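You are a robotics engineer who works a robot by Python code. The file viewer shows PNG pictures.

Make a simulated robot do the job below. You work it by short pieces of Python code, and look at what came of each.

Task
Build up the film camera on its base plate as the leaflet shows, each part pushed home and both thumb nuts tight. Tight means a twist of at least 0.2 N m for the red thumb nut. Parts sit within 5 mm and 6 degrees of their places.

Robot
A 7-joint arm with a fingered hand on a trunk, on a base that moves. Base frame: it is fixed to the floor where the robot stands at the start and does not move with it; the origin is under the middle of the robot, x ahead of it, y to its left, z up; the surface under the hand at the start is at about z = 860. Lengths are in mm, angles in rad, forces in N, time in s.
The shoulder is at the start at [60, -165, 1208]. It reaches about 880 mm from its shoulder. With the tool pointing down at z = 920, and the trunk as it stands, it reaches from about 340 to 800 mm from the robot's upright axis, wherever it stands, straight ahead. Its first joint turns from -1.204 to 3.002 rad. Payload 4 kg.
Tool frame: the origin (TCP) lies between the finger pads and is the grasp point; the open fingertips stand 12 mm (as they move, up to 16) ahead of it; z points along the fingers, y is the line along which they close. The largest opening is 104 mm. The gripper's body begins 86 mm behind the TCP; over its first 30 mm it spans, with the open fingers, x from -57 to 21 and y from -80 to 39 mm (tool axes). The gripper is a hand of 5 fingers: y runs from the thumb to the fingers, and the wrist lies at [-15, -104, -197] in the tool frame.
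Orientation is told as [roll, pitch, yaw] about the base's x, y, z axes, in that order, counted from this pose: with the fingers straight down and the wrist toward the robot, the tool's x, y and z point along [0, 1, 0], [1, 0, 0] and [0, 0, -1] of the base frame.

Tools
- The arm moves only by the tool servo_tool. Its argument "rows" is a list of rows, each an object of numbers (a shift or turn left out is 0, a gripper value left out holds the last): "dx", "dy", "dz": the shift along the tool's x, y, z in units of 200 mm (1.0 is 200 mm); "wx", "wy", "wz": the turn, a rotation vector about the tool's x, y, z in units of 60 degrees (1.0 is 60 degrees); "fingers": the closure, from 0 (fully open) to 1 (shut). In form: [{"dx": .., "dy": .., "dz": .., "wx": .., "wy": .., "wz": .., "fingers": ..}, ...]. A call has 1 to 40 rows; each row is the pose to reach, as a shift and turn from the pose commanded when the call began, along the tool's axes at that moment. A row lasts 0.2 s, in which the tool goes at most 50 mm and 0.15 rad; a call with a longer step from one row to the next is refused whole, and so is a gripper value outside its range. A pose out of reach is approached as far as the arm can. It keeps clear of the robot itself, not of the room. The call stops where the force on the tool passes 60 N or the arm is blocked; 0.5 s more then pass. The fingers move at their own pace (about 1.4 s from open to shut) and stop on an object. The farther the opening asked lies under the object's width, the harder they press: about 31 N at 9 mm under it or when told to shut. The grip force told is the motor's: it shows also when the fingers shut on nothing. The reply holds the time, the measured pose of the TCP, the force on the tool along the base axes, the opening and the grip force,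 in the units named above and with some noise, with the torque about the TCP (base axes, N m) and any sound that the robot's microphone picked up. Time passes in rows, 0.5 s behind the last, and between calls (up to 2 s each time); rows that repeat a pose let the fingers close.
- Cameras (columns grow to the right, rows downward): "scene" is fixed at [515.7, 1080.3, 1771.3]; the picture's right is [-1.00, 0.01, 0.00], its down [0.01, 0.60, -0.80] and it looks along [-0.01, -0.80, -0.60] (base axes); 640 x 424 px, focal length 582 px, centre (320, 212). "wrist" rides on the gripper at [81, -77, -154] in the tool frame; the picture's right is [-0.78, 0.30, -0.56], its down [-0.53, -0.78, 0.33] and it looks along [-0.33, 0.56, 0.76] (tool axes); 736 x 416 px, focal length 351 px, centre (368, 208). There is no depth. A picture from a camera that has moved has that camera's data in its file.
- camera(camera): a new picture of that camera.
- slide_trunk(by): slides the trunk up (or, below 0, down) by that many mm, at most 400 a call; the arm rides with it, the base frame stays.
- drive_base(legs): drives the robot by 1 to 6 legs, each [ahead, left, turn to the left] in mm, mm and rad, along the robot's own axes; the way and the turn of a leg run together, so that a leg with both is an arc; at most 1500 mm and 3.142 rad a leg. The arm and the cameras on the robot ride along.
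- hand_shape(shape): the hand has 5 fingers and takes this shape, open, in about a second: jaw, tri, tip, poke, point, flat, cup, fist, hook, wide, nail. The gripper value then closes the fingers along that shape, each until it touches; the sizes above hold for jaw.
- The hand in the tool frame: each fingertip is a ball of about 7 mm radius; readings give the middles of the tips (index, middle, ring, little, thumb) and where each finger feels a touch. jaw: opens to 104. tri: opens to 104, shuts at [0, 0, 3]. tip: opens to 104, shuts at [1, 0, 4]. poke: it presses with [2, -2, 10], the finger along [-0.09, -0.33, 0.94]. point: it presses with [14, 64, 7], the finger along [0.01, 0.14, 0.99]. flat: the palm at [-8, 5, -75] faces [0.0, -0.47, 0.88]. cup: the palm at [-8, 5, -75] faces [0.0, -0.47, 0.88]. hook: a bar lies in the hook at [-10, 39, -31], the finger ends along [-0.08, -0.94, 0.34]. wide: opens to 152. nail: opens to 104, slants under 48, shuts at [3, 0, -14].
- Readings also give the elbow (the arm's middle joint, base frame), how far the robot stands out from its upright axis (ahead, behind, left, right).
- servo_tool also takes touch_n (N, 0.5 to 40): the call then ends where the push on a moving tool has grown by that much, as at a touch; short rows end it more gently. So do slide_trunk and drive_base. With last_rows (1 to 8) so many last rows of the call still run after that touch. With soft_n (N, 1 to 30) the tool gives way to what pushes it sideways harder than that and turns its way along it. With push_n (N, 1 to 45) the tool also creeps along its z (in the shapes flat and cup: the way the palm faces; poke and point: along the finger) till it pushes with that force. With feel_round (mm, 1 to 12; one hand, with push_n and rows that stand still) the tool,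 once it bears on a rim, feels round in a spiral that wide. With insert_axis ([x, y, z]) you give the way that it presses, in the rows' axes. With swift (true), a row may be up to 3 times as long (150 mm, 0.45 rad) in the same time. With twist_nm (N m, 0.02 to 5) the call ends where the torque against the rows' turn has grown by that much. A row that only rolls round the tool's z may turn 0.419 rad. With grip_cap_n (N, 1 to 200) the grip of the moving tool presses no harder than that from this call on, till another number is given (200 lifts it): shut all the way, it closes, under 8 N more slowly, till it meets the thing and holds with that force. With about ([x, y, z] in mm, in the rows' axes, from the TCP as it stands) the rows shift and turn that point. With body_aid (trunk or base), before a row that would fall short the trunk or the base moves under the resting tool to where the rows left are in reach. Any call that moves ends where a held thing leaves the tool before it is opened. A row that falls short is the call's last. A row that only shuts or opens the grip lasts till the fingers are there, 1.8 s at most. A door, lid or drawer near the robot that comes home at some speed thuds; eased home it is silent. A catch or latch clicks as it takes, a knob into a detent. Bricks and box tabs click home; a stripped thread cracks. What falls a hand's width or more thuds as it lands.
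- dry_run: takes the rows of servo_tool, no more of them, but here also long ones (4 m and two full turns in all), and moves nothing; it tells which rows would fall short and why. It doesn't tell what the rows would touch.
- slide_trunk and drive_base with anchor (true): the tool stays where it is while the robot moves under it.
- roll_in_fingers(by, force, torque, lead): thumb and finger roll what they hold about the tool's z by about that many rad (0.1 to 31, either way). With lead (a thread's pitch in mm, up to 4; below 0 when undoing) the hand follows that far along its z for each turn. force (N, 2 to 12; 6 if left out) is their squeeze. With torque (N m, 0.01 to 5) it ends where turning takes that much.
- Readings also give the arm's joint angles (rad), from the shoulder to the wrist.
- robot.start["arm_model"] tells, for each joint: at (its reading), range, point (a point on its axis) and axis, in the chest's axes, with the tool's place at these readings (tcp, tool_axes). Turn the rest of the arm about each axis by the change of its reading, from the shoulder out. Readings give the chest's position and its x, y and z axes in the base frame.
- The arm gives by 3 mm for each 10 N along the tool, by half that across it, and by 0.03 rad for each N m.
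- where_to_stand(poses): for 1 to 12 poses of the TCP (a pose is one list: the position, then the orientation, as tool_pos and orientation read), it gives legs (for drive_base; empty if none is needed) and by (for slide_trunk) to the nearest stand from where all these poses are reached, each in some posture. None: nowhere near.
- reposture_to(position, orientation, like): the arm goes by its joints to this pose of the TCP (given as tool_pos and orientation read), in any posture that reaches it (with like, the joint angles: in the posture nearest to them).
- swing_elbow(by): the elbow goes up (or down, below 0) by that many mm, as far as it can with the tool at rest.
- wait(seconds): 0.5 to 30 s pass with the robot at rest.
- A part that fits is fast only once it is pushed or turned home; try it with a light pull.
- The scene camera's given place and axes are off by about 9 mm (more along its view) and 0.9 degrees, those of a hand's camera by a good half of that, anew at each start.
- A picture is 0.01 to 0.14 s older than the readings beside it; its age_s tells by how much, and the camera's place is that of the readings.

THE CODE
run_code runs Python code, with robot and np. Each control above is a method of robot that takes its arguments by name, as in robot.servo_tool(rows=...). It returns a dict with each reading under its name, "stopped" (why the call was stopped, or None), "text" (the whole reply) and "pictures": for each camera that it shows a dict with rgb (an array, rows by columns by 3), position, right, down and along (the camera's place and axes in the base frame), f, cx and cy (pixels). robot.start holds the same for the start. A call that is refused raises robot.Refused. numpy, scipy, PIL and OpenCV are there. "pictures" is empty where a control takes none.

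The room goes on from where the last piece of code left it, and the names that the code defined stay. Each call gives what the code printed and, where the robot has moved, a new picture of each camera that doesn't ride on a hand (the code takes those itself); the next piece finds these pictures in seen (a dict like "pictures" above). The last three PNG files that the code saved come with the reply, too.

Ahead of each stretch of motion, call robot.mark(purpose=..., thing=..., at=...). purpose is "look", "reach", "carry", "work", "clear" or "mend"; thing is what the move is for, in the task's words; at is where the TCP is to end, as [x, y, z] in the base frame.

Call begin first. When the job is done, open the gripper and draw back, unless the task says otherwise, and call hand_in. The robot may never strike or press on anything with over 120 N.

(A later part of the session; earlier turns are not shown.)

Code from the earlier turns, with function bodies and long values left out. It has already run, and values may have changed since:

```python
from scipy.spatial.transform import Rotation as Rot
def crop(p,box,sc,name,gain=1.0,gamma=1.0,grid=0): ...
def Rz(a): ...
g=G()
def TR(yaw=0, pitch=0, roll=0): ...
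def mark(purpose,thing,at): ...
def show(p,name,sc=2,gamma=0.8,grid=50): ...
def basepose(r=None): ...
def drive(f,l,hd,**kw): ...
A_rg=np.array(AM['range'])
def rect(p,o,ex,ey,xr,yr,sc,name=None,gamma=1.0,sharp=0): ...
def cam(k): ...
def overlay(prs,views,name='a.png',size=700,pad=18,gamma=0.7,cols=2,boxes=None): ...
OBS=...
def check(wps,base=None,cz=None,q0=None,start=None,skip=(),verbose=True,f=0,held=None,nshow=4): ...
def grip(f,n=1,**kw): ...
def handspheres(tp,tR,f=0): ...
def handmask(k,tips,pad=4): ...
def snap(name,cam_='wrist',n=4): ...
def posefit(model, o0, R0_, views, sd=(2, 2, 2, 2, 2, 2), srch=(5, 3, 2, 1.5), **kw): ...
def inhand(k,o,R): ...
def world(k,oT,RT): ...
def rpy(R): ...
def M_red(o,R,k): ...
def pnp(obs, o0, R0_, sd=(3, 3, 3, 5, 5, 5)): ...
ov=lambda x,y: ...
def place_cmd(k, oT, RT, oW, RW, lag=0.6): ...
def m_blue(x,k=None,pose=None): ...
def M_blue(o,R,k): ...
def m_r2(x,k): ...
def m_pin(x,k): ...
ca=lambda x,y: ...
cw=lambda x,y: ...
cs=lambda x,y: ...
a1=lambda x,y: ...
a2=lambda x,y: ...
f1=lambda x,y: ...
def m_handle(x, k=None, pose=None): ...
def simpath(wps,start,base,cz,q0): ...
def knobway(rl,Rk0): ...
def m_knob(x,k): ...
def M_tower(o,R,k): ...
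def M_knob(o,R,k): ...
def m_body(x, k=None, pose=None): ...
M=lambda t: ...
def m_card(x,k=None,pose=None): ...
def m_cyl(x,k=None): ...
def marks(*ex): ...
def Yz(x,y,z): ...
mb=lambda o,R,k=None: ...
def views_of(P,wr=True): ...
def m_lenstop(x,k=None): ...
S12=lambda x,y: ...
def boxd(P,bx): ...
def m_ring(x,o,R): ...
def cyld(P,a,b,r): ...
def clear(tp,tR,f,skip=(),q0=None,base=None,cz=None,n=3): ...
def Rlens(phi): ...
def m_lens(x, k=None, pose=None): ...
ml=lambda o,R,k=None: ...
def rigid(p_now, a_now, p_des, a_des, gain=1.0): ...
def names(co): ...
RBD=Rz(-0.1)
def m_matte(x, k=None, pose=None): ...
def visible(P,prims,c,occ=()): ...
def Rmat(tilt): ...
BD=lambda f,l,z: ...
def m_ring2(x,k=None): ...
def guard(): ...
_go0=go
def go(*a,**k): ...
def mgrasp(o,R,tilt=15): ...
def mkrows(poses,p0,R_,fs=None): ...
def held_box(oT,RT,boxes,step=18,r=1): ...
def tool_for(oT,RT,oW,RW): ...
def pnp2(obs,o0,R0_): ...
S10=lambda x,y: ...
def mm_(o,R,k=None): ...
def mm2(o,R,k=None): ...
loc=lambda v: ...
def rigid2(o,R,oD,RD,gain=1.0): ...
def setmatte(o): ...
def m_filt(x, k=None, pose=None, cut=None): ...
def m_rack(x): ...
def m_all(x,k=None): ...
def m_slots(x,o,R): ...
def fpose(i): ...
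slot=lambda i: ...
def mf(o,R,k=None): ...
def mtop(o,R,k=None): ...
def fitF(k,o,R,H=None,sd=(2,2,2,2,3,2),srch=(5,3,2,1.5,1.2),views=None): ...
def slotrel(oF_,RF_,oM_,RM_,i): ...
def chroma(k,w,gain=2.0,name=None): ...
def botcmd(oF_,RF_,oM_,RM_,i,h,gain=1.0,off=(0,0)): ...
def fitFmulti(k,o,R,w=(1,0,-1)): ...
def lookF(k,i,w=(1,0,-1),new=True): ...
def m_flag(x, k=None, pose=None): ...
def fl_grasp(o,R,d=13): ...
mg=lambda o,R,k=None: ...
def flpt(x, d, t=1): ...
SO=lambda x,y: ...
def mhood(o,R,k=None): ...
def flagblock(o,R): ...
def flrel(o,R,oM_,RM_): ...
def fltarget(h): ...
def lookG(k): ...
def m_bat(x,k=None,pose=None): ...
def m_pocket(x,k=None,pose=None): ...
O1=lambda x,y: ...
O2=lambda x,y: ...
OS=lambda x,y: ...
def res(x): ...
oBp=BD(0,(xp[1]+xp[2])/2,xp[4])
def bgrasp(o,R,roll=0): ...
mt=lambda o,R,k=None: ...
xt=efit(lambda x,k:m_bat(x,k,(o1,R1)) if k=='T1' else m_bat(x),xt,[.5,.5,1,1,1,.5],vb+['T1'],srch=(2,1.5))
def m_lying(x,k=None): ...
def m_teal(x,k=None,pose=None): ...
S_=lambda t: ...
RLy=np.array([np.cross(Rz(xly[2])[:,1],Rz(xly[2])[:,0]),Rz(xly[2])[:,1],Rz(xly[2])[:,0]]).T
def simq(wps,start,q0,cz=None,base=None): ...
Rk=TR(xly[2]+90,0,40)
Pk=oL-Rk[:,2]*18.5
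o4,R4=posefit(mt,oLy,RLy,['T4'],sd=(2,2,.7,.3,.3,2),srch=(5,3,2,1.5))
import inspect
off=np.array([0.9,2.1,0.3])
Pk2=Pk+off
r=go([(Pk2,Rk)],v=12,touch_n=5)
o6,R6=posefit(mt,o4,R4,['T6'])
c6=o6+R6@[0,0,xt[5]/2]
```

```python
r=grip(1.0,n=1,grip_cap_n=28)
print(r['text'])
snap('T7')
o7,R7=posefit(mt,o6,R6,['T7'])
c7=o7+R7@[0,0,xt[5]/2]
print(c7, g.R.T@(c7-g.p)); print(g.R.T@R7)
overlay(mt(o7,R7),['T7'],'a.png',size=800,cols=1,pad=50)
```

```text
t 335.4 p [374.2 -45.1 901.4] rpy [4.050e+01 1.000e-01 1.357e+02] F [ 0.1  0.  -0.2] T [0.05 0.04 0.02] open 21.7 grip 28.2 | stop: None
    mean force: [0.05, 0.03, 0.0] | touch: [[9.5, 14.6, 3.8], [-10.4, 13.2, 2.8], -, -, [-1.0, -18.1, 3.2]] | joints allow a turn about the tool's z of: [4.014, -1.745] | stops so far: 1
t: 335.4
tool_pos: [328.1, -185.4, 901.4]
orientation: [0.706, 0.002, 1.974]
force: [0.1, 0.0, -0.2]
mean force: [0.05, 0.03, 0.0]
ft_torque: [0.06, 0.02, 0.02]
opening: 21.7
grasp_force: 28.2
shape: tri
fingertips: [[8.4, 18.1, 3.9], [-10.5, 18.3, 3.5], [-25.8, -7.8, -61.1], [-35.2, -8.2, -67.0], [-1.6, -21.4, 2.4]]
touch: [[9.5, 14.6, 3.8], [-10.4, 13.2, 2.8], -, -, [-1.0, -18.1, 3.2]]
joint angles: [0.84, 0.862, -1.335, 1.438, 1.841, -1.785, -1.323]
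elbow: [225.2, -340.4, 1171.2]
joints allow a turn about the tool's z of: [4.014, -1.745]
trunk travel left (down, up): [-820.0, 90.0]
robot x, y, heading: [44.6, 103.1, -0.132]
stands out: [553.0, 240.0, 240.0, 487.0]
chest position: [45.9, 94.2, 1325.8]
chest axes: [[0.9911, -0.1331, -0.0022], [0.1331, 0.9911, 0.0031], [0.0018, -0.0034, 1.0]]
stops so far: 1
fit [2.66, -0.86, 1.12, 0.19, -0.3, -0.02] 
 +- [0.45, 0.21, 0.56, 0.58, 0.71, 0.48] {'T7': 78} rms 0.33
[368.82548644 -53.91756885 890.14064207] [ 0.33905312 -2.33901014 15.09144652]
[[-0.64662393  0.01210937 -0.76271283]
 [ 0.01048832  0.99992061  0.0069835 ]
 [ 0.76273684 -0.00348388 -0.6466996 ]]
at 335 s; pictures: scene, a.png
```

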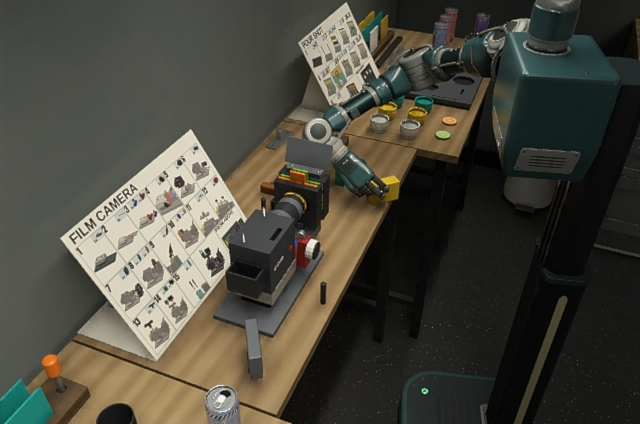

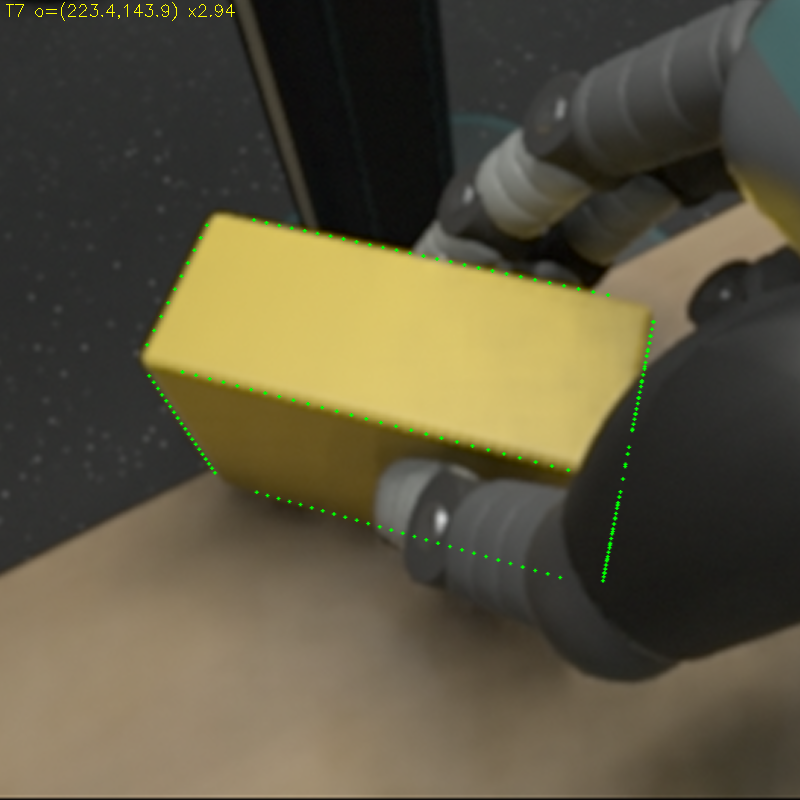

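```python
oT7,RT7=g.R.T@(o7-g.p),g.R.T@R7
Hb=held_box(oT7,RT7,[([-xt[3]/2,-xt[4]/2,0],[xt[3]/2,xt[4]/2,xt[5]])])
Ps,Rs=tool_for(oT7,RT7,[470,35,860],Rz(0))
P1=g.cp+[35,25,16]
check([(g.cp+[6,4,10],g.cR),(P1,g.cR)],f=0.7,skip=('bat',),held=Hb)
mark('mend','battery',Ps)
r=go([(g.cp+[6,4,10],g.cR),(P1,g.cR)],v=10,rnd=8)
snap('T8')
o8,R8=posefit(mt,g.p+g.R@oT7,g.R@RT7,['T8'])
print(g.R.T@(o8+R8@[0,0,xt[5]/2]-g.p)); print(g.R.T@R8); print(r['fingertips'],r.get('touch'))
overlay(mt(o8,R8),['T8'],'a.png',size=800,cols=1,pad=50)
```

```text
ik err 0.000 margin (0.15, 6) q [ 0.92  0.78 -1.34  1.3   1.86 -1.85 -1.36] elbow [ 357. -192. 1177.]
    arm [('teal', 47, 22, 0.0), ('handle', 68, 22, 0.75), ('flag', 81, 16, 0.75), ('table', 83, 22, 0.0)]
    hand [('table', 33, 13, 0.0), ('teal', 44, 57, 0.75), ('handle', 77, 39, 0.75), ('matte', 84, 48, 0.75)]
    held [('table', 9, 15, 0.0), ('teal', 71, 9, 0.75), ('handle', 91, 19, 0.75), ('matte', 149, 24, 0.75)]
t 337.2 p [409.6 -19.1 917.6] rpy [ 40.3   0.2 135.7] F [ 0.6  0.8 -2.4] T [ 0.01 -0.01  0.  ] open 20.8 grip 27.9 | stop: None
    touch: [[9.1, 13.9, 3.7], [-7.4, 13.9, 2.6], -, -, [1.0, -18.4, 2.5]] | joints allow a turn about the tool's z of: [4.189, -1.571] | stops so far: 1
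fit [0.1, -0.23, -1.76, 2.31, -1.12, 0.07] 
 +- [0.49, 0.24, 0.63, 0.61, 0.69, 0.5] {'T8': 77} rms 0.51
[ 0.42571062 -2.53561638 15.20129827]
[[-0.6782541   0.02241256 -0.73448557]
 [ 0.02467936  0.99966565  0.00771451]
 [ 0.73441289 -0.01289424 -0.67858046]]
[[8.4, 18.1, 3.9], [-6.5, 17.5, 2.7], [-24.8, -4.7, -65.5], [-36.8, -6.0, -70.8], [-0.5, -22.7, 3.2]] [[9.1, 13.9, 3.7], [-7.4, 13.9, 2.6], None, None, [1.0, -18.4, 2.5]]
at 337 s; pictures: scene, a.png
```

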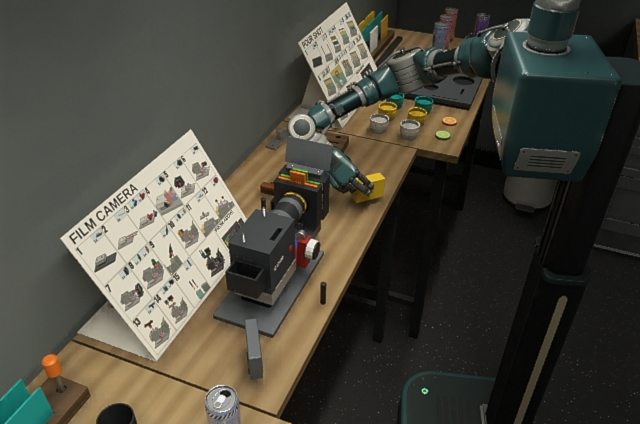

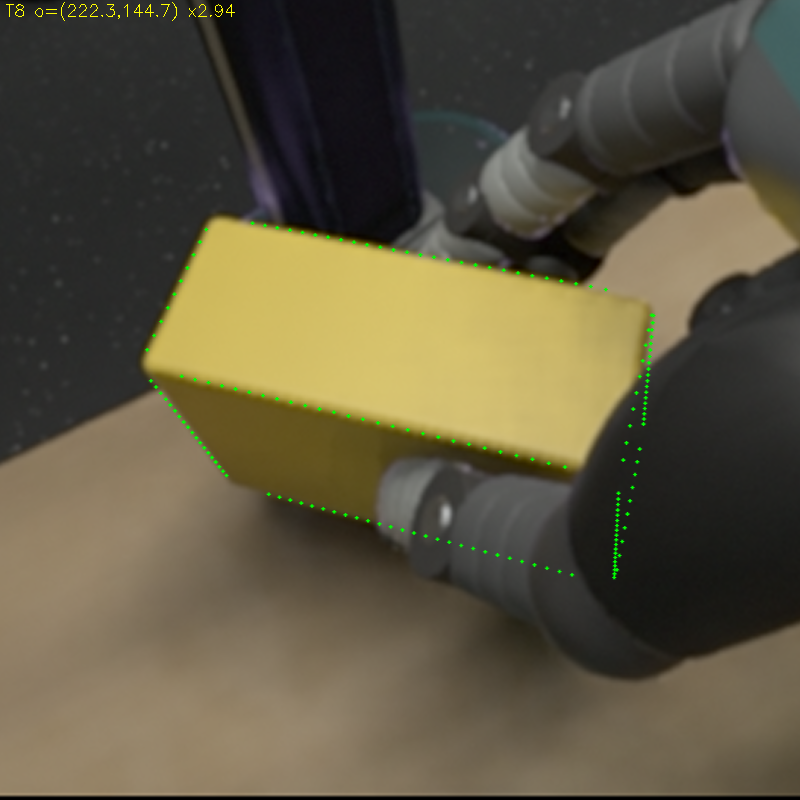

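```python
oT8,RT8=g.R.T@(o8-g.p),g.R.T@R8
Ps,Rs=tool_for(oT7,RT7,[470,35,860],Rz(0))
def Rmix(Ra,Rb,t): return Rot.from_rotvec(Rot.from_matrix(Rb@Ra.T).as_rotvec()*t).as_matrix()@Ra
wr=[(Pk2+[60,45,42],Rmix(g.cR,Rs,0.25)),(Ps+[-5,-3,28],Rmix(g.cR,Rs,0.8)),(Ps+[0,0,14],Rs)]
check(wr,f=0.7,skip=('bat',),held=Hb)
print(simq(wr,(g.cp,g.cR),g.q))
go(wr,v=14,w=0.08,dry=True)
```

```text
ik err 0.000 margin (0.18, 6) q [-0.13  1.19 -0.67  2.17 -0.22 -0.37  0.04] elbow [ 179. -328. 1187.]
    arm [('teal', 69, 22, 0.0), ('handle', 73, 22, 0.0), ('flag', 80, 16, 0.0), ('flagb', 95, 16, 0.0)]
    hand [('table', 44, 13, 0.0), ('teal', 46, 57, 0.0), ('handle', 68, 13, 0.96), ('matte', 76, 18, 0.96)]
    held [('table', 14, 0, 0.96), ('handle', 33, 15, 0.96), ('teal', 63, 17, 0.25), ('socket', 94, 35, 0.96)]
(array([-0.13094033,  1.18562394, -0.66783238,  2.173296  , -0.22180668,
       -0.37112616,  0.03823417]), {'err': np.float64(0.0), 'm': np.float64(0.16), 'j': 6, 'step': np.float64(0.34), 'q2': np.float64(1.33), 'q6': np.float64(0.37), 'n': 18})
24 rows: every row is in reach
fingertips at the last pose, as now bent (base frame): [[442.0, -123.0, 913.0], [451.0, -126.0, 926.0], [405.0, -131.0, 984.0], [408.0, -134.0, 996.0], [431.0, -162.0, 921.0]]
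at 337 s; pictures: scene
```

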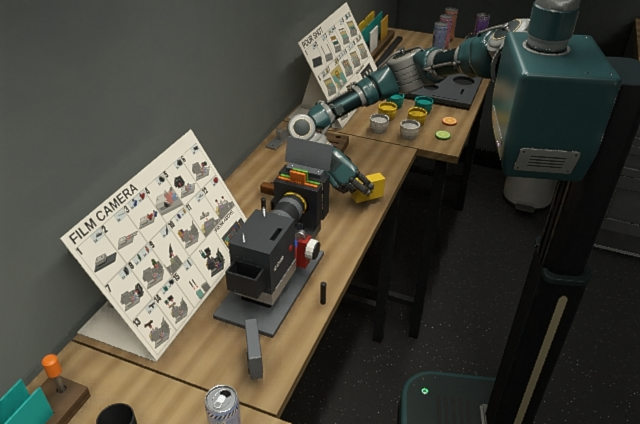

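```python
r=go(wr,v=14,w=0.08)
snap('T9'); snap('T9s','scene',6)
o9,R9=posefit(mt,g.p+g.R@oT7,g.R@RT7,['T9'],srch=(9,6,3,2,1.5),sd=(2,2,2,4,4,4))
print(o9,Rot.from_matrix(R9).as_rotvec(degrees=True)); print(g.R.T@(o9+R9@[0,0,xt[5]/2]-g.p)); print(g.R.T@R9); print(r['fingertips'],r.get('touch'))
overlay(mt(o9,R9),['T9','T9s'],'a.png',size=700,cols=2,pad=40)
```

```text
t 342.5 p [458.2  39.4 922.3] rpy [-49.4  -0.1  89.2] F [-0.1  0.6 -1.9] T [-0.01  0.06 -0.01] open 20.2 grip 27.9 | stop: None
    touch: [[10.1, 14.4, 3.1], [-7.2, 14.3, 3.6], -, -, [-0.3, -18.6, 3.2]] | joints allow a turn about the tool's z of: [1.222, -3.491] | stops so far: 1
fit [1.57, 0.74, -2.4, 0.07, 1.2, -0.75] 
 +- [0.78, 0.4, 0.52, 0.55, 0.86, 0.39] {'T9': 70} rms 0.56
[470.78610705  37.49823264 869.13531758] [-0.2141939   1.52449587 -0.91264246]
[ 0.59966407 -1.62690958 18.50189264]
[[-0.63051933  0.00287298 -0.77616823]
 [-0.00268237  0.99997911  0.00588043]
 [ 0.77616891  0.0057897  -0.63049845]]
[[9.6, 17.0, 3.9], [-7.2, 18.6, 3.5], [-24.8, -4.7, -65.5], [-36.8, -6.0, -70.8], [-0.3, -23.5, 2.5]] [[10.1, 14.4, 3.1], [-7.2, 14.3, 3.6], None, None, [-0.3, -18.6, 3.2]]
at 342 s; pictures: scene, a.png
```

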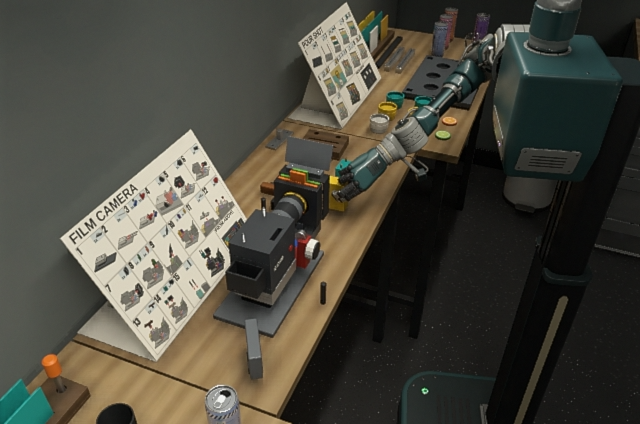

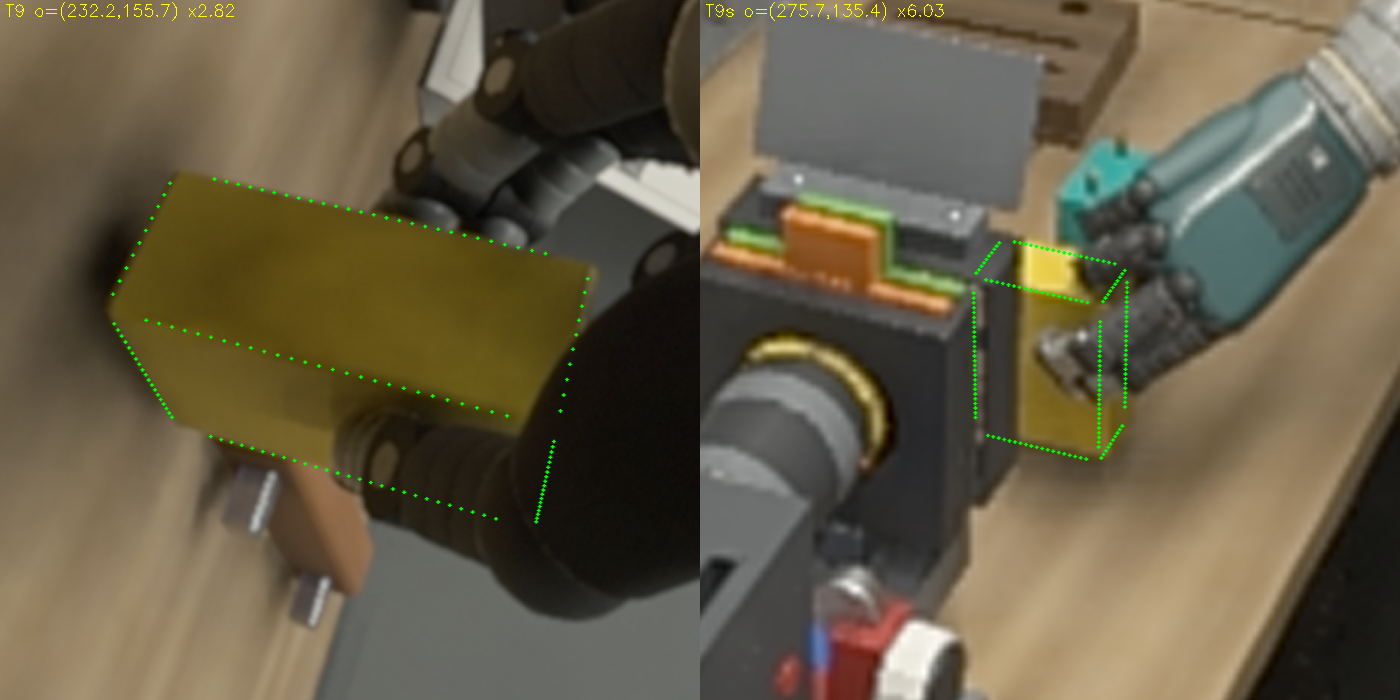

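```python
Pd,Rd=rigid2(o9,R9,[470.5,37,860-4],Rz(0))
r=go([(Pd,Rd)],v=4,ease=False,touch_n=4)
print(r['stopped'])
snap('T10')
o10,R10=posefit(mt,g.p+g.R@(g.R.T@(o9-g.p))*0+ (np.array([470.5,37,860])-g.p),Rz(0),['T10'],srch=(7,4,2,1.5))
print(o10,Rot.from_matrix(R10).as_rotvec(degrees=True)); print(g.R.T@(o10+R10@[0,0,xt[5]/2]-g.p))
overlay(mt(o10,R10),['T10'],'a.png',size=700,cols=1,pad=40)
```

```text
t 344.0 p [455.5  37.5 913.5] rpy [-51.   -0.4  90.1] F [-0.6  0.1 -1.4] T [ 0.01 -0.01 -0.02] open 20.6 grip 28.4 | stop: stopped in row 4: the force on the tool changed by as much as was asked; the commanded pose now lies on the row's line, as far along as the tool got
    touch: [[10.2, 13.1, 3.9], [-7.3, 13.8, 2.4], -, -, [0.1, -18.1, 3.4]] | joints allow a turn about the tool's z of: [1.222, -3.491] | stops so far: 1 | stopped in row 4: the force on the tool changed by as much as was asked; the commanded pose now lies on the row's line, as far along as the tool got
stopped in row 4: the force on the tool changed by as much as was asked; the commanded pose now lies on the row's line, as far along as the tool got
fit [0.46, -1.62, 0.8, 0.14, -0.89, 0.54] 
 +- [0.66, 0.4, 0.4, 0.57, 0.89, 0.38] {'T10': 71} rms 0.48
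[470.96290306  35.38222078 860.79592003] [ 0.14033847 -0.89143213  0.5408342 ]
[-0.02105011 -2.34038699 19.11585984]
at 344 s; pictures: scene, a.png
```

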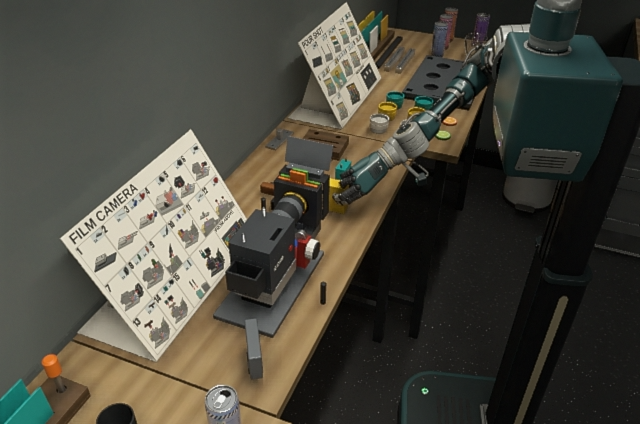

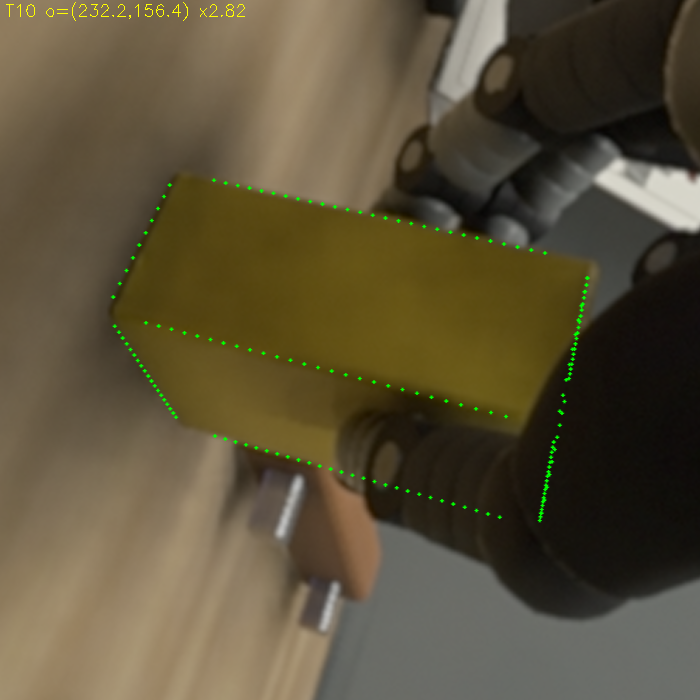

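```python
def bgr(o,R,d,roll=0,dl=0): Rt=R@TR(0,0,roll); return np.array(o,float)+R@[0,dl,xt[5]-d]-Rt[:,2]*3.5,Rt
print(oBp, {k:OBS[k] for k in ['studs','body','pocket'] if k in OBS})
qg=np.array([0.3,1.0,-0.8,1.5,0.5,-1.2,0.3])
for cz in (1326,1410):
  for roll in (0,-8,-15,-22):
    for d in (14,20):
        P,R=bgr(oBp,RBD,d,roll,2)
        Pg,Rg=bgr([471,35.5,860],Rz(0),d,roll,2)
        w=[(Pg+[0,0,280],Rg),(P+[0,-150,200],R),(P+[0,0,90],R),(P,R)]
        q0,_=simq([(Pg+[0,0,50],Rg),(Pg,Rg)],(g.cp,g.cR),g.q,cz)
        q,inf=simq(w,(Pg,Rg),q0,cz)
        print(cz,roll,d,inf,clear(P,R,0.45,q0=q,cz=cz,skip=('bat',)))
```

```text
[497.88269393 464.93591984 956.59463152] {'studs': ([511, 337, 1040], [519, 434, 1059]), 'body': ([452, 325, 930], [543, 446, 1041]), 'pocket': ([463, 445, 948], [532, 486, 1000])}
1326 0 14 {'err': np.float64(0.0), 'm': np.float64(0.02), 'j': 6, 'step': np.float64(0.2), 'q2': np.float64(0.96), 'q6': np.float64(1.45), 'n': 26} (array([ 1.1862912 , -0.18758479, -1.37607731,  1.18010792,  0.47291255,
       -1.64057632,  1.52209278]), np.float64(0.0), np.float64(0.21), [[(1, 'studs'), (4, 'body'), (15, 'pocket')], [(44, 'flag'), (56, 'studs'), (57, 'body')]])
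1326 0 20 {'err': np.float64(0.0), 'm': np.float64(0.02), 'j': 6, 'step': np.float64(0.2), 'q2': np.float64(0.96), 'q6': np.float64(1.43), 'n': 26} (array([ 1.17260858, -0.18911001, -1.37498446,  1.17348109,  0.45893794,
       -1.63285272,  1.52022134]), np.float64(0.0), np.float64(0.21), [[(-3, 'studs'), (4, 'body'), (10, 'pocket')], [(42, 'flag'), (51, 'body'), (51, 'studs')]])
1326 -8 14 {'err': np.float64(0.0), 'm': np.float64(0.02), 'j': 6, 'step': np.float64(0.3), 'q2': np.float64(1.0), 'q6': np.float64(1.58), 'n': 26} (array([ 1.27951101, -0.27477033, -1.48947234,  1.02758128,  0.59929458,
       -1.66254677,  1.48341359]), np.float64(0.0), np.float64(0.13), [[(4, 'body'), (7, 'studs'), (14, 'pocket')], [(60, 'body'), (61, 'studs'), (73, 'flag')]])
1326 -8 20 {'err': np.float64(0.0), 'm': np.float64(0.02), 'j': 6, 'step': np.float64(0.25), 'q2': np.float64(0.99), 'q6': np.float64(1.56), 'n': 26} (array([ 1.26606278, -0.27664559, -1.4890628 ,  1.02024378,  0.5859518 ,
       -1.65528683,  1.48251275]), np.float64(0.0), np.float64(0.12), [[(4, 'body'), (4, 'studs'), (8, 'pocket')], [(54, 'body'), (56, 'studs'), (71, 'flag')]])
1326 -15 14 {'err': np.float64(0.367), 'm': np.float64(0.02), 'j': 2, 'step': np.float64(0.35), 'q2': np.float64(0.45), 'q6': np.float64(1.67), 'n': 26} (array([ 1.21347079, -0.38143   , -1.36784766,  0.86552095,  0.42419988,
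       -1.73683232,  1.31336606]), np.float64(0.0), np.float64(0.02), [[(4, 'body'), (13, 'pocket'), (13, 'studs')], [(63, 'body'), (66, 'studs'), (85, 'flag')]])
1326 -15 20 {'err': np.float64(0.349), 'm': np.float64(0.02), 'j': 2, 'step': np.float64(0.4), 'q2': np.float64(0.45), 'q6': np.float64(1.65), 'n': 26} (array([ 1.21509932, -0.38143   , -1.39213104,  0.85672247,  0.44356905,
       -1.72157955,  1.32620335]), np.float64(0.0), np.float64(0.02), [[(4, 'body'), (7, 'pocket'), (9, 'studs')], [(57, 'body'), (61, 'studs'), (85, 'flag')]])
1326 -22 14 {'err': np.float64(0.382), 'm': np.float64(0.02), 'j': 2, 'step': np.float64(1.04), 'q2': np.float64(0.39), 'q6': np.float64(1.71), 'n': 26} (array([ 1.32034039, -0.38143   , -1.57041589,  0.69825407,  0.64478723,
       -1.71310653,  1.29700592]), np.float64(0.218), np.float64(0.02), [[(4, 'body'), (12, 'pocket'), (19, 'studs')], [(66, 'body'), (71, 'studs'), (96, 'pocket')]])
1326 -22 20 {'err': np.float64(0.367), 'm': np.float64(0.02), 'j': 2, 'step': np.float64(1.01), 'q2': np.float64(0.38), 'q6': np.float64(1.7), 'n': 26} (array([ 1.30720175, -0.38143   , -1.57040674,  0.68922526,  0.63276403,
       -1.70487256,  1.29745021]), np.float64(0.225), np.float64(0.02), [[(4, 'body'), (6, 'pocket'), (14, 'studs')], [(61, 'body'), (67, 'studs'), (90, 'pocket')]])
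1410 0 14 {'err': np.float64(0.0), 'm': np.float64(0.02), 'j': 6, 'step': np.float64(0.21), 'q2': np.float64(0.79), 'q6': np.float64(1.21), 'n': 26} (array([ 0.99040087, -0.22482429, -1.32778512,  1.04780844,  0.25802315,
       -1.51017535,  1.47967079]), np.float64(0.0), np.float64(0.18), [[(1, 'studs'), (4, 'body'), (15, 'pocket')], [(56, 'studs'), (57, 'body'), (87, 'flag')]])
1410 0 20 {'err': np.float64(0.0), 'm': np.float64(0.02), 'j': 6, 'step': np.float64(0.21), 'q2': np.float64(0.77), 'q6': np.float64(1.19), 'n': 26} (array([ 0.97579151, -0.22922795, -1.32040037,  1.03476172,  0.24010019,
       -1.49871824,  1.47499749]), np.float64(0.0), np.float64(0.17), [[(-3, 'studs'), (4, 'body'), (10, 'pocket')], [(51, 'body'), (51, 'studs'), (86, 'flag')]])
1410 -8 14 {'err': np.float64(0.0), 'm': np.float64(0.02), 'j': 6, 'step': np.float64(0.31), 'q2': np.float64(0.9), 'q6': np.float64(1.31), 'n': 26} (array([ 1.09551566, -0.31738013, -1.46830297,  0.87772429,  0.40893466,
       -1.5340921 ,  1.46150536]), np.float64(0.0), np.float64(0.08), [[(4, 'body'), (7, 'studs'), (14, 'pocket')], [(60, 'body'), (61, 'studs'), (99, 'pocket')]])
1410 -8 20 {'err': np.float64(0.007), 'm': np.float64(0.02), 'j': 6, 'step': np.float64(0.33), 'q2': np.float64(0.89), 'q6': np.float64(1.3), 'n': 26} (array([ 1.08259845, -0.32220459, -1.46469647,  0.86248928,  0.39438836,
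       -1.5224002 ,  1.45906539]), np.float64(0.0), np.float64(0.08), [[(4, 'body'), (4, 'studs'), (8, 'pocket')], [(54, 'body'), (56, 'studs'), (93, 'pocket')]])
1410 -15 14 {'err': np.float64(0.125), 'm': np.float64(0.02), 'j': 2, 'step': np.float64(0.34), 'q2': np.float64(0.31), 'q6': np.float64(1.38), 'n': 26} (array([ 1.1520777 , -0.38143   , -1.57036653,  0.69233632,  0.5149007 ,
       -1.53815164,  1.40231704]), np.float64(0.112), np.float64(0.02), [[(4, 'body'), (13, 'pocket'), (13, 'studs')], [(63, 'body'), (66, 'studs'), (98, 'pocket')]])
1410 -15 20 {'err': np.float64(0.127), 'm': np.float64(0.02), 'j': 2, 'step': np.float64(0.36), 'q2': np.float64(0.3), 'q6': np.float64(1.37), 'n': 26} (array([ 1.14023419, -0.38143   , -1.57035276,  0.67563342,  0.50429678,
       -1.52563007,  1.40145161]), np.float64(0.127), np.float64(0.02), [[(4, 'body'), (7, 'pocket'), (9, 'studs')], [(57, 'body'), (61, 'studs'), (92, 'pocket')]])
1410 -22 14 {'err': np.float64(0.372), 'm': np.float64(0.02), 'j': 2, 'step': np.float64(0.65), 'q2': np.float64(0.23), 'q6': np.float64(1.43), 'n': 26} (array([ 1.14573424, -0.38143   , -1.5702189 ,  0.52676286,  0.48791764,
       -1.57092315,  1.30069763]), np.float64(0.372), np.float64(0.02), [[(4, 'body'), (12, 'pocket'), (19, 'studs')], [(66, 'body'), (71, 'studs'), (96, 'pocket')]])
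1410 -22 20 {'err': np.float64(0.387), 'm': np.float64(0.02), 'j': 2, 'step': np.float64(0.65), 'q2': np.float64(0.23), 'q6': np.float64(1.42), 'n': 26} (array([ 1.13410646, -0.38143   , -1.57019536,  0.51096363,  0.47779168,
       -1.55860218,  1.30105303]), np.float64(0.387), np.float64(0.02), [[(4, 'body'), (6, 'pocket'), (14, 'studs')], [(61, 'body'), (67, 'studs'), (90, 'pocket')]])
at 344 s; pictures: none, as the robot has not moved
```

```python
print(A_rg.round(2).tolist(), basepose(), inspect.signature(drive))
import itertools
res=[]
for bf,bl,hd in [(0,113,35),(0,230,15),(0,230,25),(0,300,10),(0,300,20),(0,360,5),(0,360,15),(-40,300,15)]:
  base=np.array([bf,bl,np.radians(hd)]) if abs(basepose()[2])<3 else np.array([bf,bl,hd])
  for cz in (1326,1400):
    roll=-12;d=20
    P,R=bgr(oBp,RBD,d,roll,2)
    Pg,Rg=bgr([471,35.5,860],Rz(0),d,roll,2)
    Rv=TR(0,0,0)
    w=[(Pg+[0,0,120],Rg),(Pg+[0,20,275],Rv),(P+[0,-230,180],Rv),(P+[0,0,90],R),(P,R)]
    q0,i0=simq([(g.cp+[-30,0,60],g.cR),(Pg+[0,0,60],Rg),(Pg,Rg)],(g.cp,g.cR),g.q,cz,base)
    q,inf=simq(w,(Pg,Rg),q0,cz,base)
    print((bf,bl,hd),cz,q0.round(2),{k:float(v) for k,v in inf.items()},q.round(2),clear(P,R,0.45,q0=q,cz=cz,base=base,skip=('bat',))[2:])
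```

```text
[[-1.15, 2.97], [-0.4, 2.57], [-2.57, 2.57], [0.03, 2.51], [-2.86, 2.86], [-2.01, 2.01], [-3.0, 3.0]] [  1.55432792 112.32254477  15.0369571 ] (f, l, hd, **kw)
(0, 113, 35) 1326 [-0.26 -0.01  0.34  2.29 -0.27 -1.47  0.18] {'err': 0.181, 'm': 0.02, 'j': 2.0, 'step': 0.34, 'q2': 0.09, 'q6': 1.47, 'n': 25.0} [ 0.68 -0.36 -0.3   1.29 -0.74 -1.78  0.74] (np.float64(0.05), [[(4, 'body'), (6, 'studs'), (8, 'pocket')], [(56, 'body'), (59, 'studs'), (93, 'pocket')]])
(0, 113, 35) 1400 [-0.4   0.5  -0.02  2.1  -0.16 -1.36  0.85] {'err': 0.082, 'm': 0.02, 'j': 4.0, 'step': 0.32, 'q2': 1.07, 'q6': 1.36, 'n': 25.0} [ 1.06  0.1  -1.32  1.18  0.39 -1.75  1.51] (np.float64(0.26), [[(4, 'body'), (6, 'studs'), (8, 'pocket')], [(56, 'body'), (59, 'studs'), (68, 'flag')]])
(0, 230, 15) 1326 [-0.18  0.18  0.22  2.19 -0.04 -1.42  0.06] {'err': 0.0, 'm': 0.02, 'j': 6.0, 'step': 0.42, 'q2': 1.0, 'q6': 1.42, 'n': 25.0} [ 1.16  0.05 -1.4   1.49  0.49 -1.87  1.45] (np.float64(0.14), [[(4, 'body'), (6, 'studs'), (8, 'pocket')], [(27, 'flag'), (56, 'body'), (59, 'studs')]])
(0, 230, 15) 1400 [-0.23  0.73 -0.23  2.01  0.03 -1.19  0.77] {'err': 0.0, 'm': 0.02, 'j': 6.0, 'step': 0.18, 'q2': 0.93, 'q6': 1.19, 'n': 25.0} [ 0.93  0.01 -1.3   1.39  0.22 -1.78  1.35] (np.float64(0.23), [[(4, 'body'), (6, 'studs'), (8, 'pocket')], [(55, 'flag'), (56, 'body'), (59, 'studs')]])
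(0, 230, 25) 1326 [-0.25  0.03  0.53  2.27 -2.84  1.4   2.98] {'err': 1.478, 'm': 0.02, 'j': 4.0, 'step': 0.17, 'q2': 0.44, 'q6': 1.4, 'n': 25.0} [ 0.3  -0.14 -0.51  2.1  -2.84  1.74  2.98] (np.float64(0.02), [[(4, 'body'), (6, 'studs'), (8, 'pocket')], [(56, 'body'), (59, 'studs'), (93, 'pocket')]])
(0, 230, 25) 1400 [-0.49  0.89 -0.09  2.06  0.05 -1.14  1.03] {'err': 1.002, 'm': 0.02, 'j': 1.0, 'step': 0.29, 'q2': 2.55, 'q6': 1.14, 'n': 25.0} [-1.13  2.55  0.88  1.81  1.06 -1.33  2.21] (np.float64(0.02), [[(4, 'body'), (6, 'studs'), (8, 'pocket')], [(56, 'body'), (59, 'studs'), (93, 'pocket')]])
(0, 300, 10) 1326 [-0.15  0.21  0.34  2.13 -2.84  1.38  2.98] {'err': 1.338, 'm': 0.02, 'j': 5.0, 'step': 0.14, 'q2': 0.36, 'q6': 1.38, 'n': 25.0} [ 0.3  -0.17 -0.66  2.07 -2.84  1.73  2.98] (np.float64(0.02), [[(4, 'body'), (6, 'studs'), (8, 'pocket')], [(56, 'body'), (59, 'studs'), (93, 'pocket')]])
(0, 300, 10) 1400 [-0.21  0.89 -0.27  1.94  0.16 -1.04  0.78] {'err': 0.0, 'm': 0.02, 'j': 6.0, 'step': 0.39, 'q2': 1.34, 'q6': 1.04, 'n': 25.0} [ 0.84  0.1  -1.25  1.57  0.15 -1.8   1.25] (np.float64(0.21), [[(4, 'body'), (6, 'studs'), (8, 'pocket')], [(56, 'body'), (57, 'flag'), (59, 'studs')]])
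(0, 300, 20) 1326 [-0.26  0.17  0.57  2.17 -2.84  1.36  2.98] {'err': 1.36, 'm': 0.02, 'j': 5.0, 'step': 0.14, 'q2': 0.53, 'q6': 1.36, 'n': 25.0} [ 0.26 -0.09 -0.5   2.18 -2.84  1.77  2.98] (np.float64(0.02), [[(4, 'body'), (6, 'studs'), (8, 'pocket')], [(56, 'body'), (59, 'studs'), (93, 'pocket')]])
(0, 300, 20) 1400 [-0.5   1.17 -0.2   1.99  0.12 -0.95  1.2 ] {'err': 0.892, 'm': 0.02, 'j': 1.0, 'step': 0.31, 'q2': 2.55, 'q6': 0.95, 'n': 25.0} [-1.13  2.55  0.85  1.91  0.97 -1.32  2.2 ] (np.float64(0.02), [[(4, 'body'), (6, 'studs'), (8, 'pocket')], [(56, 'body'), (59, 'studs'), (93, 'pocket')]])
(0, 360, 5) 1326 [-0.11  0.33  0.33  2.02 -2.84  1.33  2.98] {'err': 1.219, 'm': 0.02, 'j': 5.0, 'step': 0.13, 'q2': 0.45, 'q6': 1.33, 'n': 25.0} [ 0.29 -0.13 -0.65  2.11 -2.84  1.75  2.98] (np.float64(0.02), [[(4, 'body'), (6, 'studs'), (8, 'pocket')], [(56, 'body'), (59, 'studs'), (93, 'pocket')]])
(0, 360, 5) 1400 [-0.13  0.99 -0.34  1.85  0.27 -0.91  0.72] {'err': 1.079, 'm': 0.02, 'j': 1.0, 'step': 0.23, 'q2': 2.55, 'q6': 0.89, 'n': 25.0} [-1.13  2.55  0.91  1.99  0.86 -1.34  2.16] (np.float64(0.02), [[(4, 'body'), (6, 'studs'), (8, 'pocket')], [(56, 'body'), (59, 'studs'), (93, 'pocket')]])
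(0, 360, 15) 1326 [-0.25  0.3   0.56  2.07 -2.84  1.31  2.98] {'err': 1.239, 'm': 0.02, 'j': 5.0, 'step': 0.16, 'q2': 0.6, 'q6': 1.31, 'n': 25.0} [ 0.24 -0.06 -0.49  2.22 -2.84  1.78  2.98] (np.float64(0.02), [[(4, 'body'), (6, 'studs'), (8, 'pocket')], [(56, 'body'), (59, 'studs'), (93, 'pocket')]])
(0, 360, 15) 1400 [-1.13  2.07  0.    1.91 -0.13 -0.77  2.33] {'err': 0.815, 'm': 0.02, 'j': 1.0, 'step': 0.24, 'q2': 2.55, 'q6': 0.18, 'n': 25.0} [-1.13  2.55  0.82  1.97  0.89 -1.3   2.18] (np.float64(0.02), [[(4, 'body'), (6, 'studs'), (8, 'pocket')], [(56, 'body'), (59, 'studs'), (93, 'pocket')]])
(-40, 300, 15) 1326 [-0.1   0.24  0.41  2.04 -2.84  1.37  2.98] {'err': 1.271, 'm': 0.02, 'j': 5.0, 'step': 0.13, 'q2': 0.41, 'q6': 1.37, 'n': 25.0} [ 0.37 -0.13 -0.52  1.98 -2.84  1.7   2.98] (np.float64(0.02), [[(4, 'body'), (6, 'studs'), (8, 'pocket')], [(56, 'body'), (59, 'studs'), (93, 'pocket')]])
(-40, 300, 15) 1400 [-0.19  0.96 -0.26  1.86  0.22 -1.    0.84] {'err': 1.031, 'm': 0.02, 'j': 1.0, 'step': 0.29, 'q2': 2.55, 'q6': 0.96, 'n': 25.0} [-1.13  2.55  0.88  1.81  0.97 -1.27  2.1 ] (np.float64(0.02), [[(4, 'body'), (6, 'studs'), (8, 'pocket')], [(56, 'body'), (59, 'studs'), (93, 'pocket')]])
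at 344 s; pictures: none, as the robot has not moved
```

```python
roll=-8;d=20
P,R=bgr(oBp,RBD,d,roll,2); Pg,Rg=bgr([471,35.5,860],Rz(0),d,roll,2)
oTb=Rg.T@(np.array([471,35.5,860])-Pg); RTb=Rg.T
Hb=held_box(oTb,RTb,[([-xt[3]/2,-xt[4]/2,-5],[xt[3]/2,xt[4]/2,xt[5]])])
print(TR(0,10,0)[:,2], OBS['flag'], OBS['matte'])
for cz in (1326,1370,1405):
  for pit in (0,-8,8):
   for rv in (-8,4):
    for yw in (0,15):
      Rv=TR(yw,pit,rv)
      w=[(Pg+[0,0,130],Rmix(Rg,Rv,.5)),(np.array([490,60,1205]),Rv),(np.array([498,200,1200]),Rv),(P+[0,-70,130],Rmix(R,Rv,.5)),(P+[0,4,70],R),(P,R)]
      q0,i0=simq([(g.cp+[-30,0,60],g.cR),(Pg+[0,0,60],Rg),(Pg,Rg)],(g.cp,g.cR),g.q,cz)
      q,inf=simq(w,(Pg,Rg),q0,cz)
      print(cz,pit,rv,yw,{k:float(v) for k,v in inf.items()},q.round(2))
```

```text
[ 0.17364818  0.         -0.98480775] (array([ 497.79782255,  159.68867197, 1060.05982074]), array([[ 9.99987297e-01, -4.05311010e-04,  5.02400027e-03],
       [ 2.19381105e-03,  9.32392832e-01, -3.61439891e-01],
       [-4.53784627e-03,  3.61446321e-01,  9.32381877e-01]]), [-56, -3, 0], [56, 1, np.float64(59.609365018787855)]) (array([497.74046256, 249.85181398, 912.68881909]), array([[ 0.99999827,  0.00186039,  0.        ],
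       [-0.00186039,  0.99999827, -0.        ],
       [-0.        ,  0.        ,  1.        ]]), [-56, -92, 31], [56, -22, 137])
1326 0 -8 0 {'err': 0.0, 'm': 0.02, 'j': 6.0, 'step': 0.26, 'q2': 0.93, 'q6': 1.56, 'n': 25.0} [ 1.24 -0.28 -1.45  1.02  0.54 -1.67  1.46]
1326 0 -8 15 {'err': 0.0, 'm': 0.02, 'j': 6.0, 'step': 0.19, 'q2': 0.84, 'q6': 1.56, 'n': 25.0} [ 1.15 -0.3  -1.31  1.02  0.36 -1.71  1.37]
1326 0 4 0 {'err': 0.0, 'm': 0.02, 'j': 6.0, 'step': 0.18, 'q2': 0.86, 'q6': 1.56, 'n': 25.0} [ 1.18 -0.29 -1.35  1.02  0.42 -1.7   1.4 ]
1326 0 4 15 {'err': 0.0, 'm': 0.02, 'j': 6.0, 'step': 0.17, 'q2': 0.73, 'q6': 1.56, 'n': 25.0} [ 1.08 -0.32 -1.21  1.02  0.23 -1.73  1.31]
1326 -8 -8 0 {'err': 0.0, 'm': 0.02, 'j': 6.0, 'step': 0.3, 'q2': 0.92, 'q6': 1.56, 'n': 25.0} [ 1.24 -0.28 -1.45  1.02  0.54 -1.67  1.46]
1326 -8 -8 15 {'err': 0.0, 'm': 0.02, 'j': 6.0, 'step': 0.22, 'q2': 0.87, 'q6': 1.56, 'n': 25.0} [ 1.16 -0.29 -1.33  1.02  0.39 -1.71  1.39]
1326 -8 4 0 {'err': 0.0, 'm': 0.02, 'j': 6.0, 'step': 0.22, 'q2': 0.88, 'q6': 1.56, 'n': 25.0} [ 1.18 -0.29 -1.36  1.02  0.43 -1.7   1.41]
1326 -8 4 15 {'err': 0.0, 'm': 0.02, 'j': 6.0, 'step': 0.18, 'q2': 0.8, 'q6': 1.56, 'n': 25.0} [ 1.11 -0.31 -1.25  1.02  0.28 -1.72  1.33]
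1326 8 -8 0 {'err': 0.0, 'm': 0.02, 'j': 6.0, 'step': 0.35, 'q2': 0.93, 'q6': 1.56, 'n': 25.0} [ 1.25 -0.28 -1.46  1.02  0.55 -1.66  1.47]
1326 8 -8 15 {'err': 0.0, 'm': 0.02, 'j': 6.0, 'step': 0.17, 'q2': 0.8, 'q6': 1.56, 'n': 25.0} [ 1.13 -0.3  -1.29  1.02  0.34 -1.72  1.36]
1326 8 4 0 {'err': 0.0, 'm': 0.02, 'j': 6.0, 'step': 0.17, 'q2': 0.83, 'q6': 1.56, 'n': 25.0} [ 1.17 -0.29 -1.35  1.02  0.41 -1.7   1.4 ]
1326 8 4 15 {'err': 0.0, 'm': 0.02, 'j': 6.0, 'step': 0.18, 'q2': 0.65, 'q6': 1.56, 'n': 25.0} [ 1.05 -0.33 -1.16  1.02  0.17 -1.74  1.27]
1370 0 -8 0 {'err': 0.0, 'm': 0.02, 'j': 6.0, 'step': 0.28, 'q2': 0.88, 'q6': 1.43, 'n': 25.0} [ 1.14 -0.3  -1.44  0.95  0.43 -1.61  1.45]
1370 0 -8 15 {'err': 0.0, 'm': 0.02, 'j': 6.0, 'step': 0.21, 'q2': 0.76, 'q6': 1.43, 'n': 25.0} [ 1.04 -0.32 -1.26  0.95  0.23 -1.64  1.35]
1370 0 4 0 {'err': 0.0, 'm': 0.02, 'j': 6.0, 'step': 0.21, 'q2': 0.77, 'q6': 1.43, 'n': 25.0} [ 1.07 -0.31 -1.31  0.95  0.28 -1.63  1.37]
1370 0 4 15 {'err': 0.0, 'm': 0.02, 'j': 6.0, 'step': 0.18, 'q2': 0.6, 'q6': 1.43, 'n': 25.0} [ 0.96 -0.35 -1.12  0.95  0.06 -1.65  1.26]
1370 -8 -8 0 {'err': 0.0, 'm': 0.02, 'j': 6.0, 'step': 0.32, 'q2': 0.88, 'q6': 1.43, 'n': 25.0} [ 1.14 -0.3  -1.43  0.95  0.43 -1.61  1.44]
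1370 -8 -8 15 {'err': 0.0, 'm': 0.02, 'j': 6.0, 'step': 0.25, 'q2': 0.81, 'q6': 1.43, 'n': 25.0} [ 1.06 -0.31 -1.3   0.95  0.27 -1.64  1.37]
1370 -8 4 0 {'err': 0.0, 'm': 0.02, 'j': 6.0, 'step': 0.25, 'q2': 0.81, 'q6': 1.43, 'n': 25.0} [ 1.07 -0.31 -1.32  0.95  0.3  -1.63  1.38]
1370 -8 4 15 {'err': 0.0, 'm': 0.02, 'j': 6.0, 'step': 0.19, 'q2': 0.71, 'q6': 1.43, 'n': 25.0} [ 1.   -0.33 -1.19  0.95  0.14 -1.65  1.3 ]
1370 8 -8 0 {'err': 0.0, 'm': 0.02, 'j': 6.0, 'step': 0.32, 'q2': 0.89, 'q6': 1.43, 'n': 25.0} [ 1.15 -0.3  -1.45  0.95  0.45 -1.6   1.46]
1370 8 -8 15 {'err': 0.0, 'm': 0.02, 'j': 6.0, 'step': 0.17, 'q2': 0.65, 'q6': 1.43, 'n': 25.0} [ 1.02 -0.33 -1.23  0.95  0.19 -1.65  1.32]
1370 8 4 0 {'err': 0.0, 'm': 0.02, 'j': 6.0, 'step': 0.21, 'q2': 0.68, 'q6': 1.43, 'n': 25.0} [ 1.06 -0.31 -1.3   0.95  0.27 -1.64  1.37]
1370 8 4 15 {'err': 0.0, 'm': 0.03, 'j': 2.0, 'step': 0.19, 'q2': 0.59, 'q6': 1.43, 'n': 25.0} [ 0.92 -0.37 -1.06  0.95 -0.02 -1.65  1.22]
1405 0 -8 0 {'err': 0.003, 'm': 0.02, 'j': 6.0, 'step': 0.3, 'q2': 0.83, 'q6': 1.32, 'n': 25.0} [ 1.06 -0.32 -1.41  0.88  0.34 -1.54  1.43]
1405 0 -8 15 {'err': 0.0, 'm': 0.02, 'j': 6.0, 'step': 0.18, 'q2': 0.64, 'q6': 1.32, 'n': 25.0} [ 0.95 -0.35 -1.2   0.88  0.1  -1.57  1.32]
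1405 0 4 0 {'err': 0.0, 'm': 0.02, 'j': 6.0, 'step': 0.21, 'q2': 0.64, 'q6': 1.32, 'n': 25.0} [ 0.97 -0.34 -1.25  0.88  0.16 -1.57  1.34]
1405 0 4 15 {'err': 0.0, 'm': 0.02, 'j': 2.0, 'step': 0.19, 'q2': 0.53, 'q6': 1.32, 'n': 25.0} [ 0.88 -0.38 -1.07  0.88 -0.06 -1.57  1.24]
1405 -8 -8 0 {'err': 0.0, 'm': 0.02, 'j': 6.0, 'step': 0.39, 'q2': 0.84, 'q6': 1.32, 'n': 25.0} [ 1.06 -0.32 -1.41  0.88  0.34 -1.54  1.43]
1405 -8 -8 15 {'err': 0.0, 'm': 0.02, 'j': 6.0, 'step': 0.25, 'q2': 0.74, 'q6': 1.32, 'n': 25.0} [ 0.97 -0.34 -1.25  0.88  0.16 -1.57  1.34]
1405 -8 4 0 {'err': 0.0, 'm': 0.02, 'j': 6.0, 'step': 0.25, 'q2': 0.72, 'q6': 1.32, 'n': 25.0} [ 0.99 -0.34 -1.28  0.88  0.19 -1.56  1.36]
1405 -8 4 15 {'err': 0.0, 'm': 0.02, 'j': 6.0, 'step': 0.17, 'q2': 0.61, 'q6': 1.32, 'n': 25.0} [ 0.91 -0.37 -1.13  0.88  0.02 -1.57  1.28]
1405 8 -8 0 {'err': 0.001, 'm': 0.02, 'j': 2.0, 'step': 0.29, 'q2': 0.44, 'q6': 1.32, 'n': 25.0} [ 0.88 -0.38 -1.07  0.88 -0.06 -1.57  1.24]
1405 8 -8 15 {'err': 0.001, 'm': 0.02, 'j': 6.0, 'step': 0.18, 'q2': 0.52, 'q6': 1.32, 'n': 25.0} [ 0.89 -0.38 -1.09  0.88 -0.03 -1.57  1.25]
1405 8 4 0 {'err': 0.0, 'm': 0.02, 'j': 6.0, 'step': 0.19, 'q2': 0.46, 'q6': 1.32, 'n': 25.0} [ 0.95 -0.35 -1.2   0.88  0.09 -1.57  1.31]
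1405 8 4 15 {'err': 0.0, 'm': 0.02, 'j': 2.0, 'step': 0.2, 'q2': 0.56, 'q6': 1.32, 'n': 25.0} [ 0.88 -0.38 -1.07  0.88 -0.06 -1.57  1.24]
at 344 s; pictures: none, as the robot has not moved
```

```python
OBS['bat']=([471-29,35.5-16,860],[471+29,35.5+16,942])
Rv=TR(15,0,-4)
def wcarry(Pg,Rg,P,R): return [(Pg+[5,0,130],Rmix(Rg,Rv,.5)),(np.array([510,50,1205]),Rv),(np.array([510,200,1200]),Rv),(P+[0,-70,150],Rmix(R,Rv,.5)),(P+[0,6,85],R)]
zt=g.cR[:,2]
wre=[(g.cp-zt*30,g.cR),(g.cp-zt*45+[10,0,30],Rmix(g.cR,Rg,0.35)),(Pg+[0,0,48],Rg)]
q1=check(wre,f=0.3)
q2=check([(Pg,Rg)],start=wre[-1],q0=q1,f=0.14)
print(simq(wre,(g.cp,g.cR),g.q))
w=wcarry(Pg,Rg,P,R)
q3=check(w,start=(Pg,Rg),q0=q2,f=0.45,held=Hb,skip=('bat',)); print(simq(w,(Pg,Rg),q2))
q4=check([(P+[0,2,42],R),(P,R)],start=w[-1],q0=q3,f=0.45,skip=('bat',))
q4=check([(P+[0,2,42],R)],start=(P,R),q0=q4,f=0.3,skip=('bat',))
```

```text
ik err 0.000 margin (0.08, 4) q [ 0.09  0.53 -0.35  2.26  0.03 -1.72  0.7 ] elbow [ 188. -177. 1032.]
    arm [('flag', 23, 23, 0.96), ('bat', 55, 22, 0.0), ('matte', 60, 23, 0.96), ('flagb', 61, 23, 0.96)]
    hand [('bat', 15, 31, 0.0), ('table', 43, 0, 0.0), ('flag', 57, 12, 0.88), ('teal', 62, 52, 0.0)]
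ik err 0.000 margin (0.27, 4) q [ 0.02  0.53 -0.38  2.17 -0.03 -1.57  0.74] elbow [ 166. -182. 1029.]
    arm [('flag', 23, 23, 0.0), ('matte', 30, 23, 0.75), ('flagb', 39, 23, 0.75), ('bat', 55, 22, 0.75)]
    hand [('bat', 8, 3, 0.75), ('handle', 23, 0, 0.75), ('table', 52, 0, 0.75), ('flag', 61, 12, 0.0)]
(array([ 0.0919054 ,  0.53402609, -0.35310749,  2.2620471 ,  0.02654407,
       -1.71762513,  0.70440329]), {'err': np.float64(0.0), 'm': np.float64(0.08), 'j': 4, 'step': np.float64(0.1), 'q2': np.float64(1.21), 'q6': np.float64(0.38), 'n': 18})
ik err 0.000 margin (0.02, 6) q [ 1.27 -0.32 -1.2   1.05  0.41 -1.84  1.3 ] elbow [ 361.  174. 1239.]
    arm [('flag', 24, 23, 0.0), ('matte', 36, 23, 0.0), ('flagb', 43, 23, 0.0), ('green', 60, 23, 0.0)]
    hand [('handle', 40, 0, 0.0), ('studs', 48, 13, 0.97), ('body', 57, 13, 0.97), ('flag', 60, 12, 0.06)]
    held [('body', 3, 0, 0.94), ('studs', 3, 10, 0.9), ('table', 6, 15, 0.0), ('flag', 15, 10, 0.48)]
(array([ 1.27148746, -0.32576459, -1.19981465,  1.04963784,  0.40111029,
       -1.84036865,  1.30214833]), {'err': np.float64(0.0), 'm': np.float64(0.02), 'j': 6, 'step': np.float64(0.18), 'q2': np.float64(0.78), 'q6': np.float64(1.57), 'n': 23})
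ik err 0.000 margin (0.08, 2) q [ 1.13 -0.3  -1.28  1.02  0.33 -1.72  1.35] elbow [ 351.  163. 1194.]
    arm [('body', 54, 22, 0.83), ('flag', 55, 6, 0.83), ('studs', 56, 22, 0.83), ('pocket', 93, 22, 0.83)]
    hand [('body', 4, 13, 0.83), ('studs', 4, 44, 0.83), ('pocket', 8, 0, 0.83), ('block', 71, 13, 0.83)]
ik err 0.000 margin (0.09, 2) q [ 1.2  -0.31 -1.24  1.05  0.36 -1.79  1.33] elbow [ 357.  167. 1214.]
    arm [('flag', 56, 6, 0.0), ('body', 61, 22, 0.0), ('studs', 62, 22, 0.0), ('pocket', 100, 22, 0.0)]
    hand [('body', 4, 13, 0.0), ('studs', 9, 31, 0.0), ('pocket', 18, 0, 0.0), ('block', 78, 13, 0.0)]
at 344 s; pictures: none, as the robot has not moved
```

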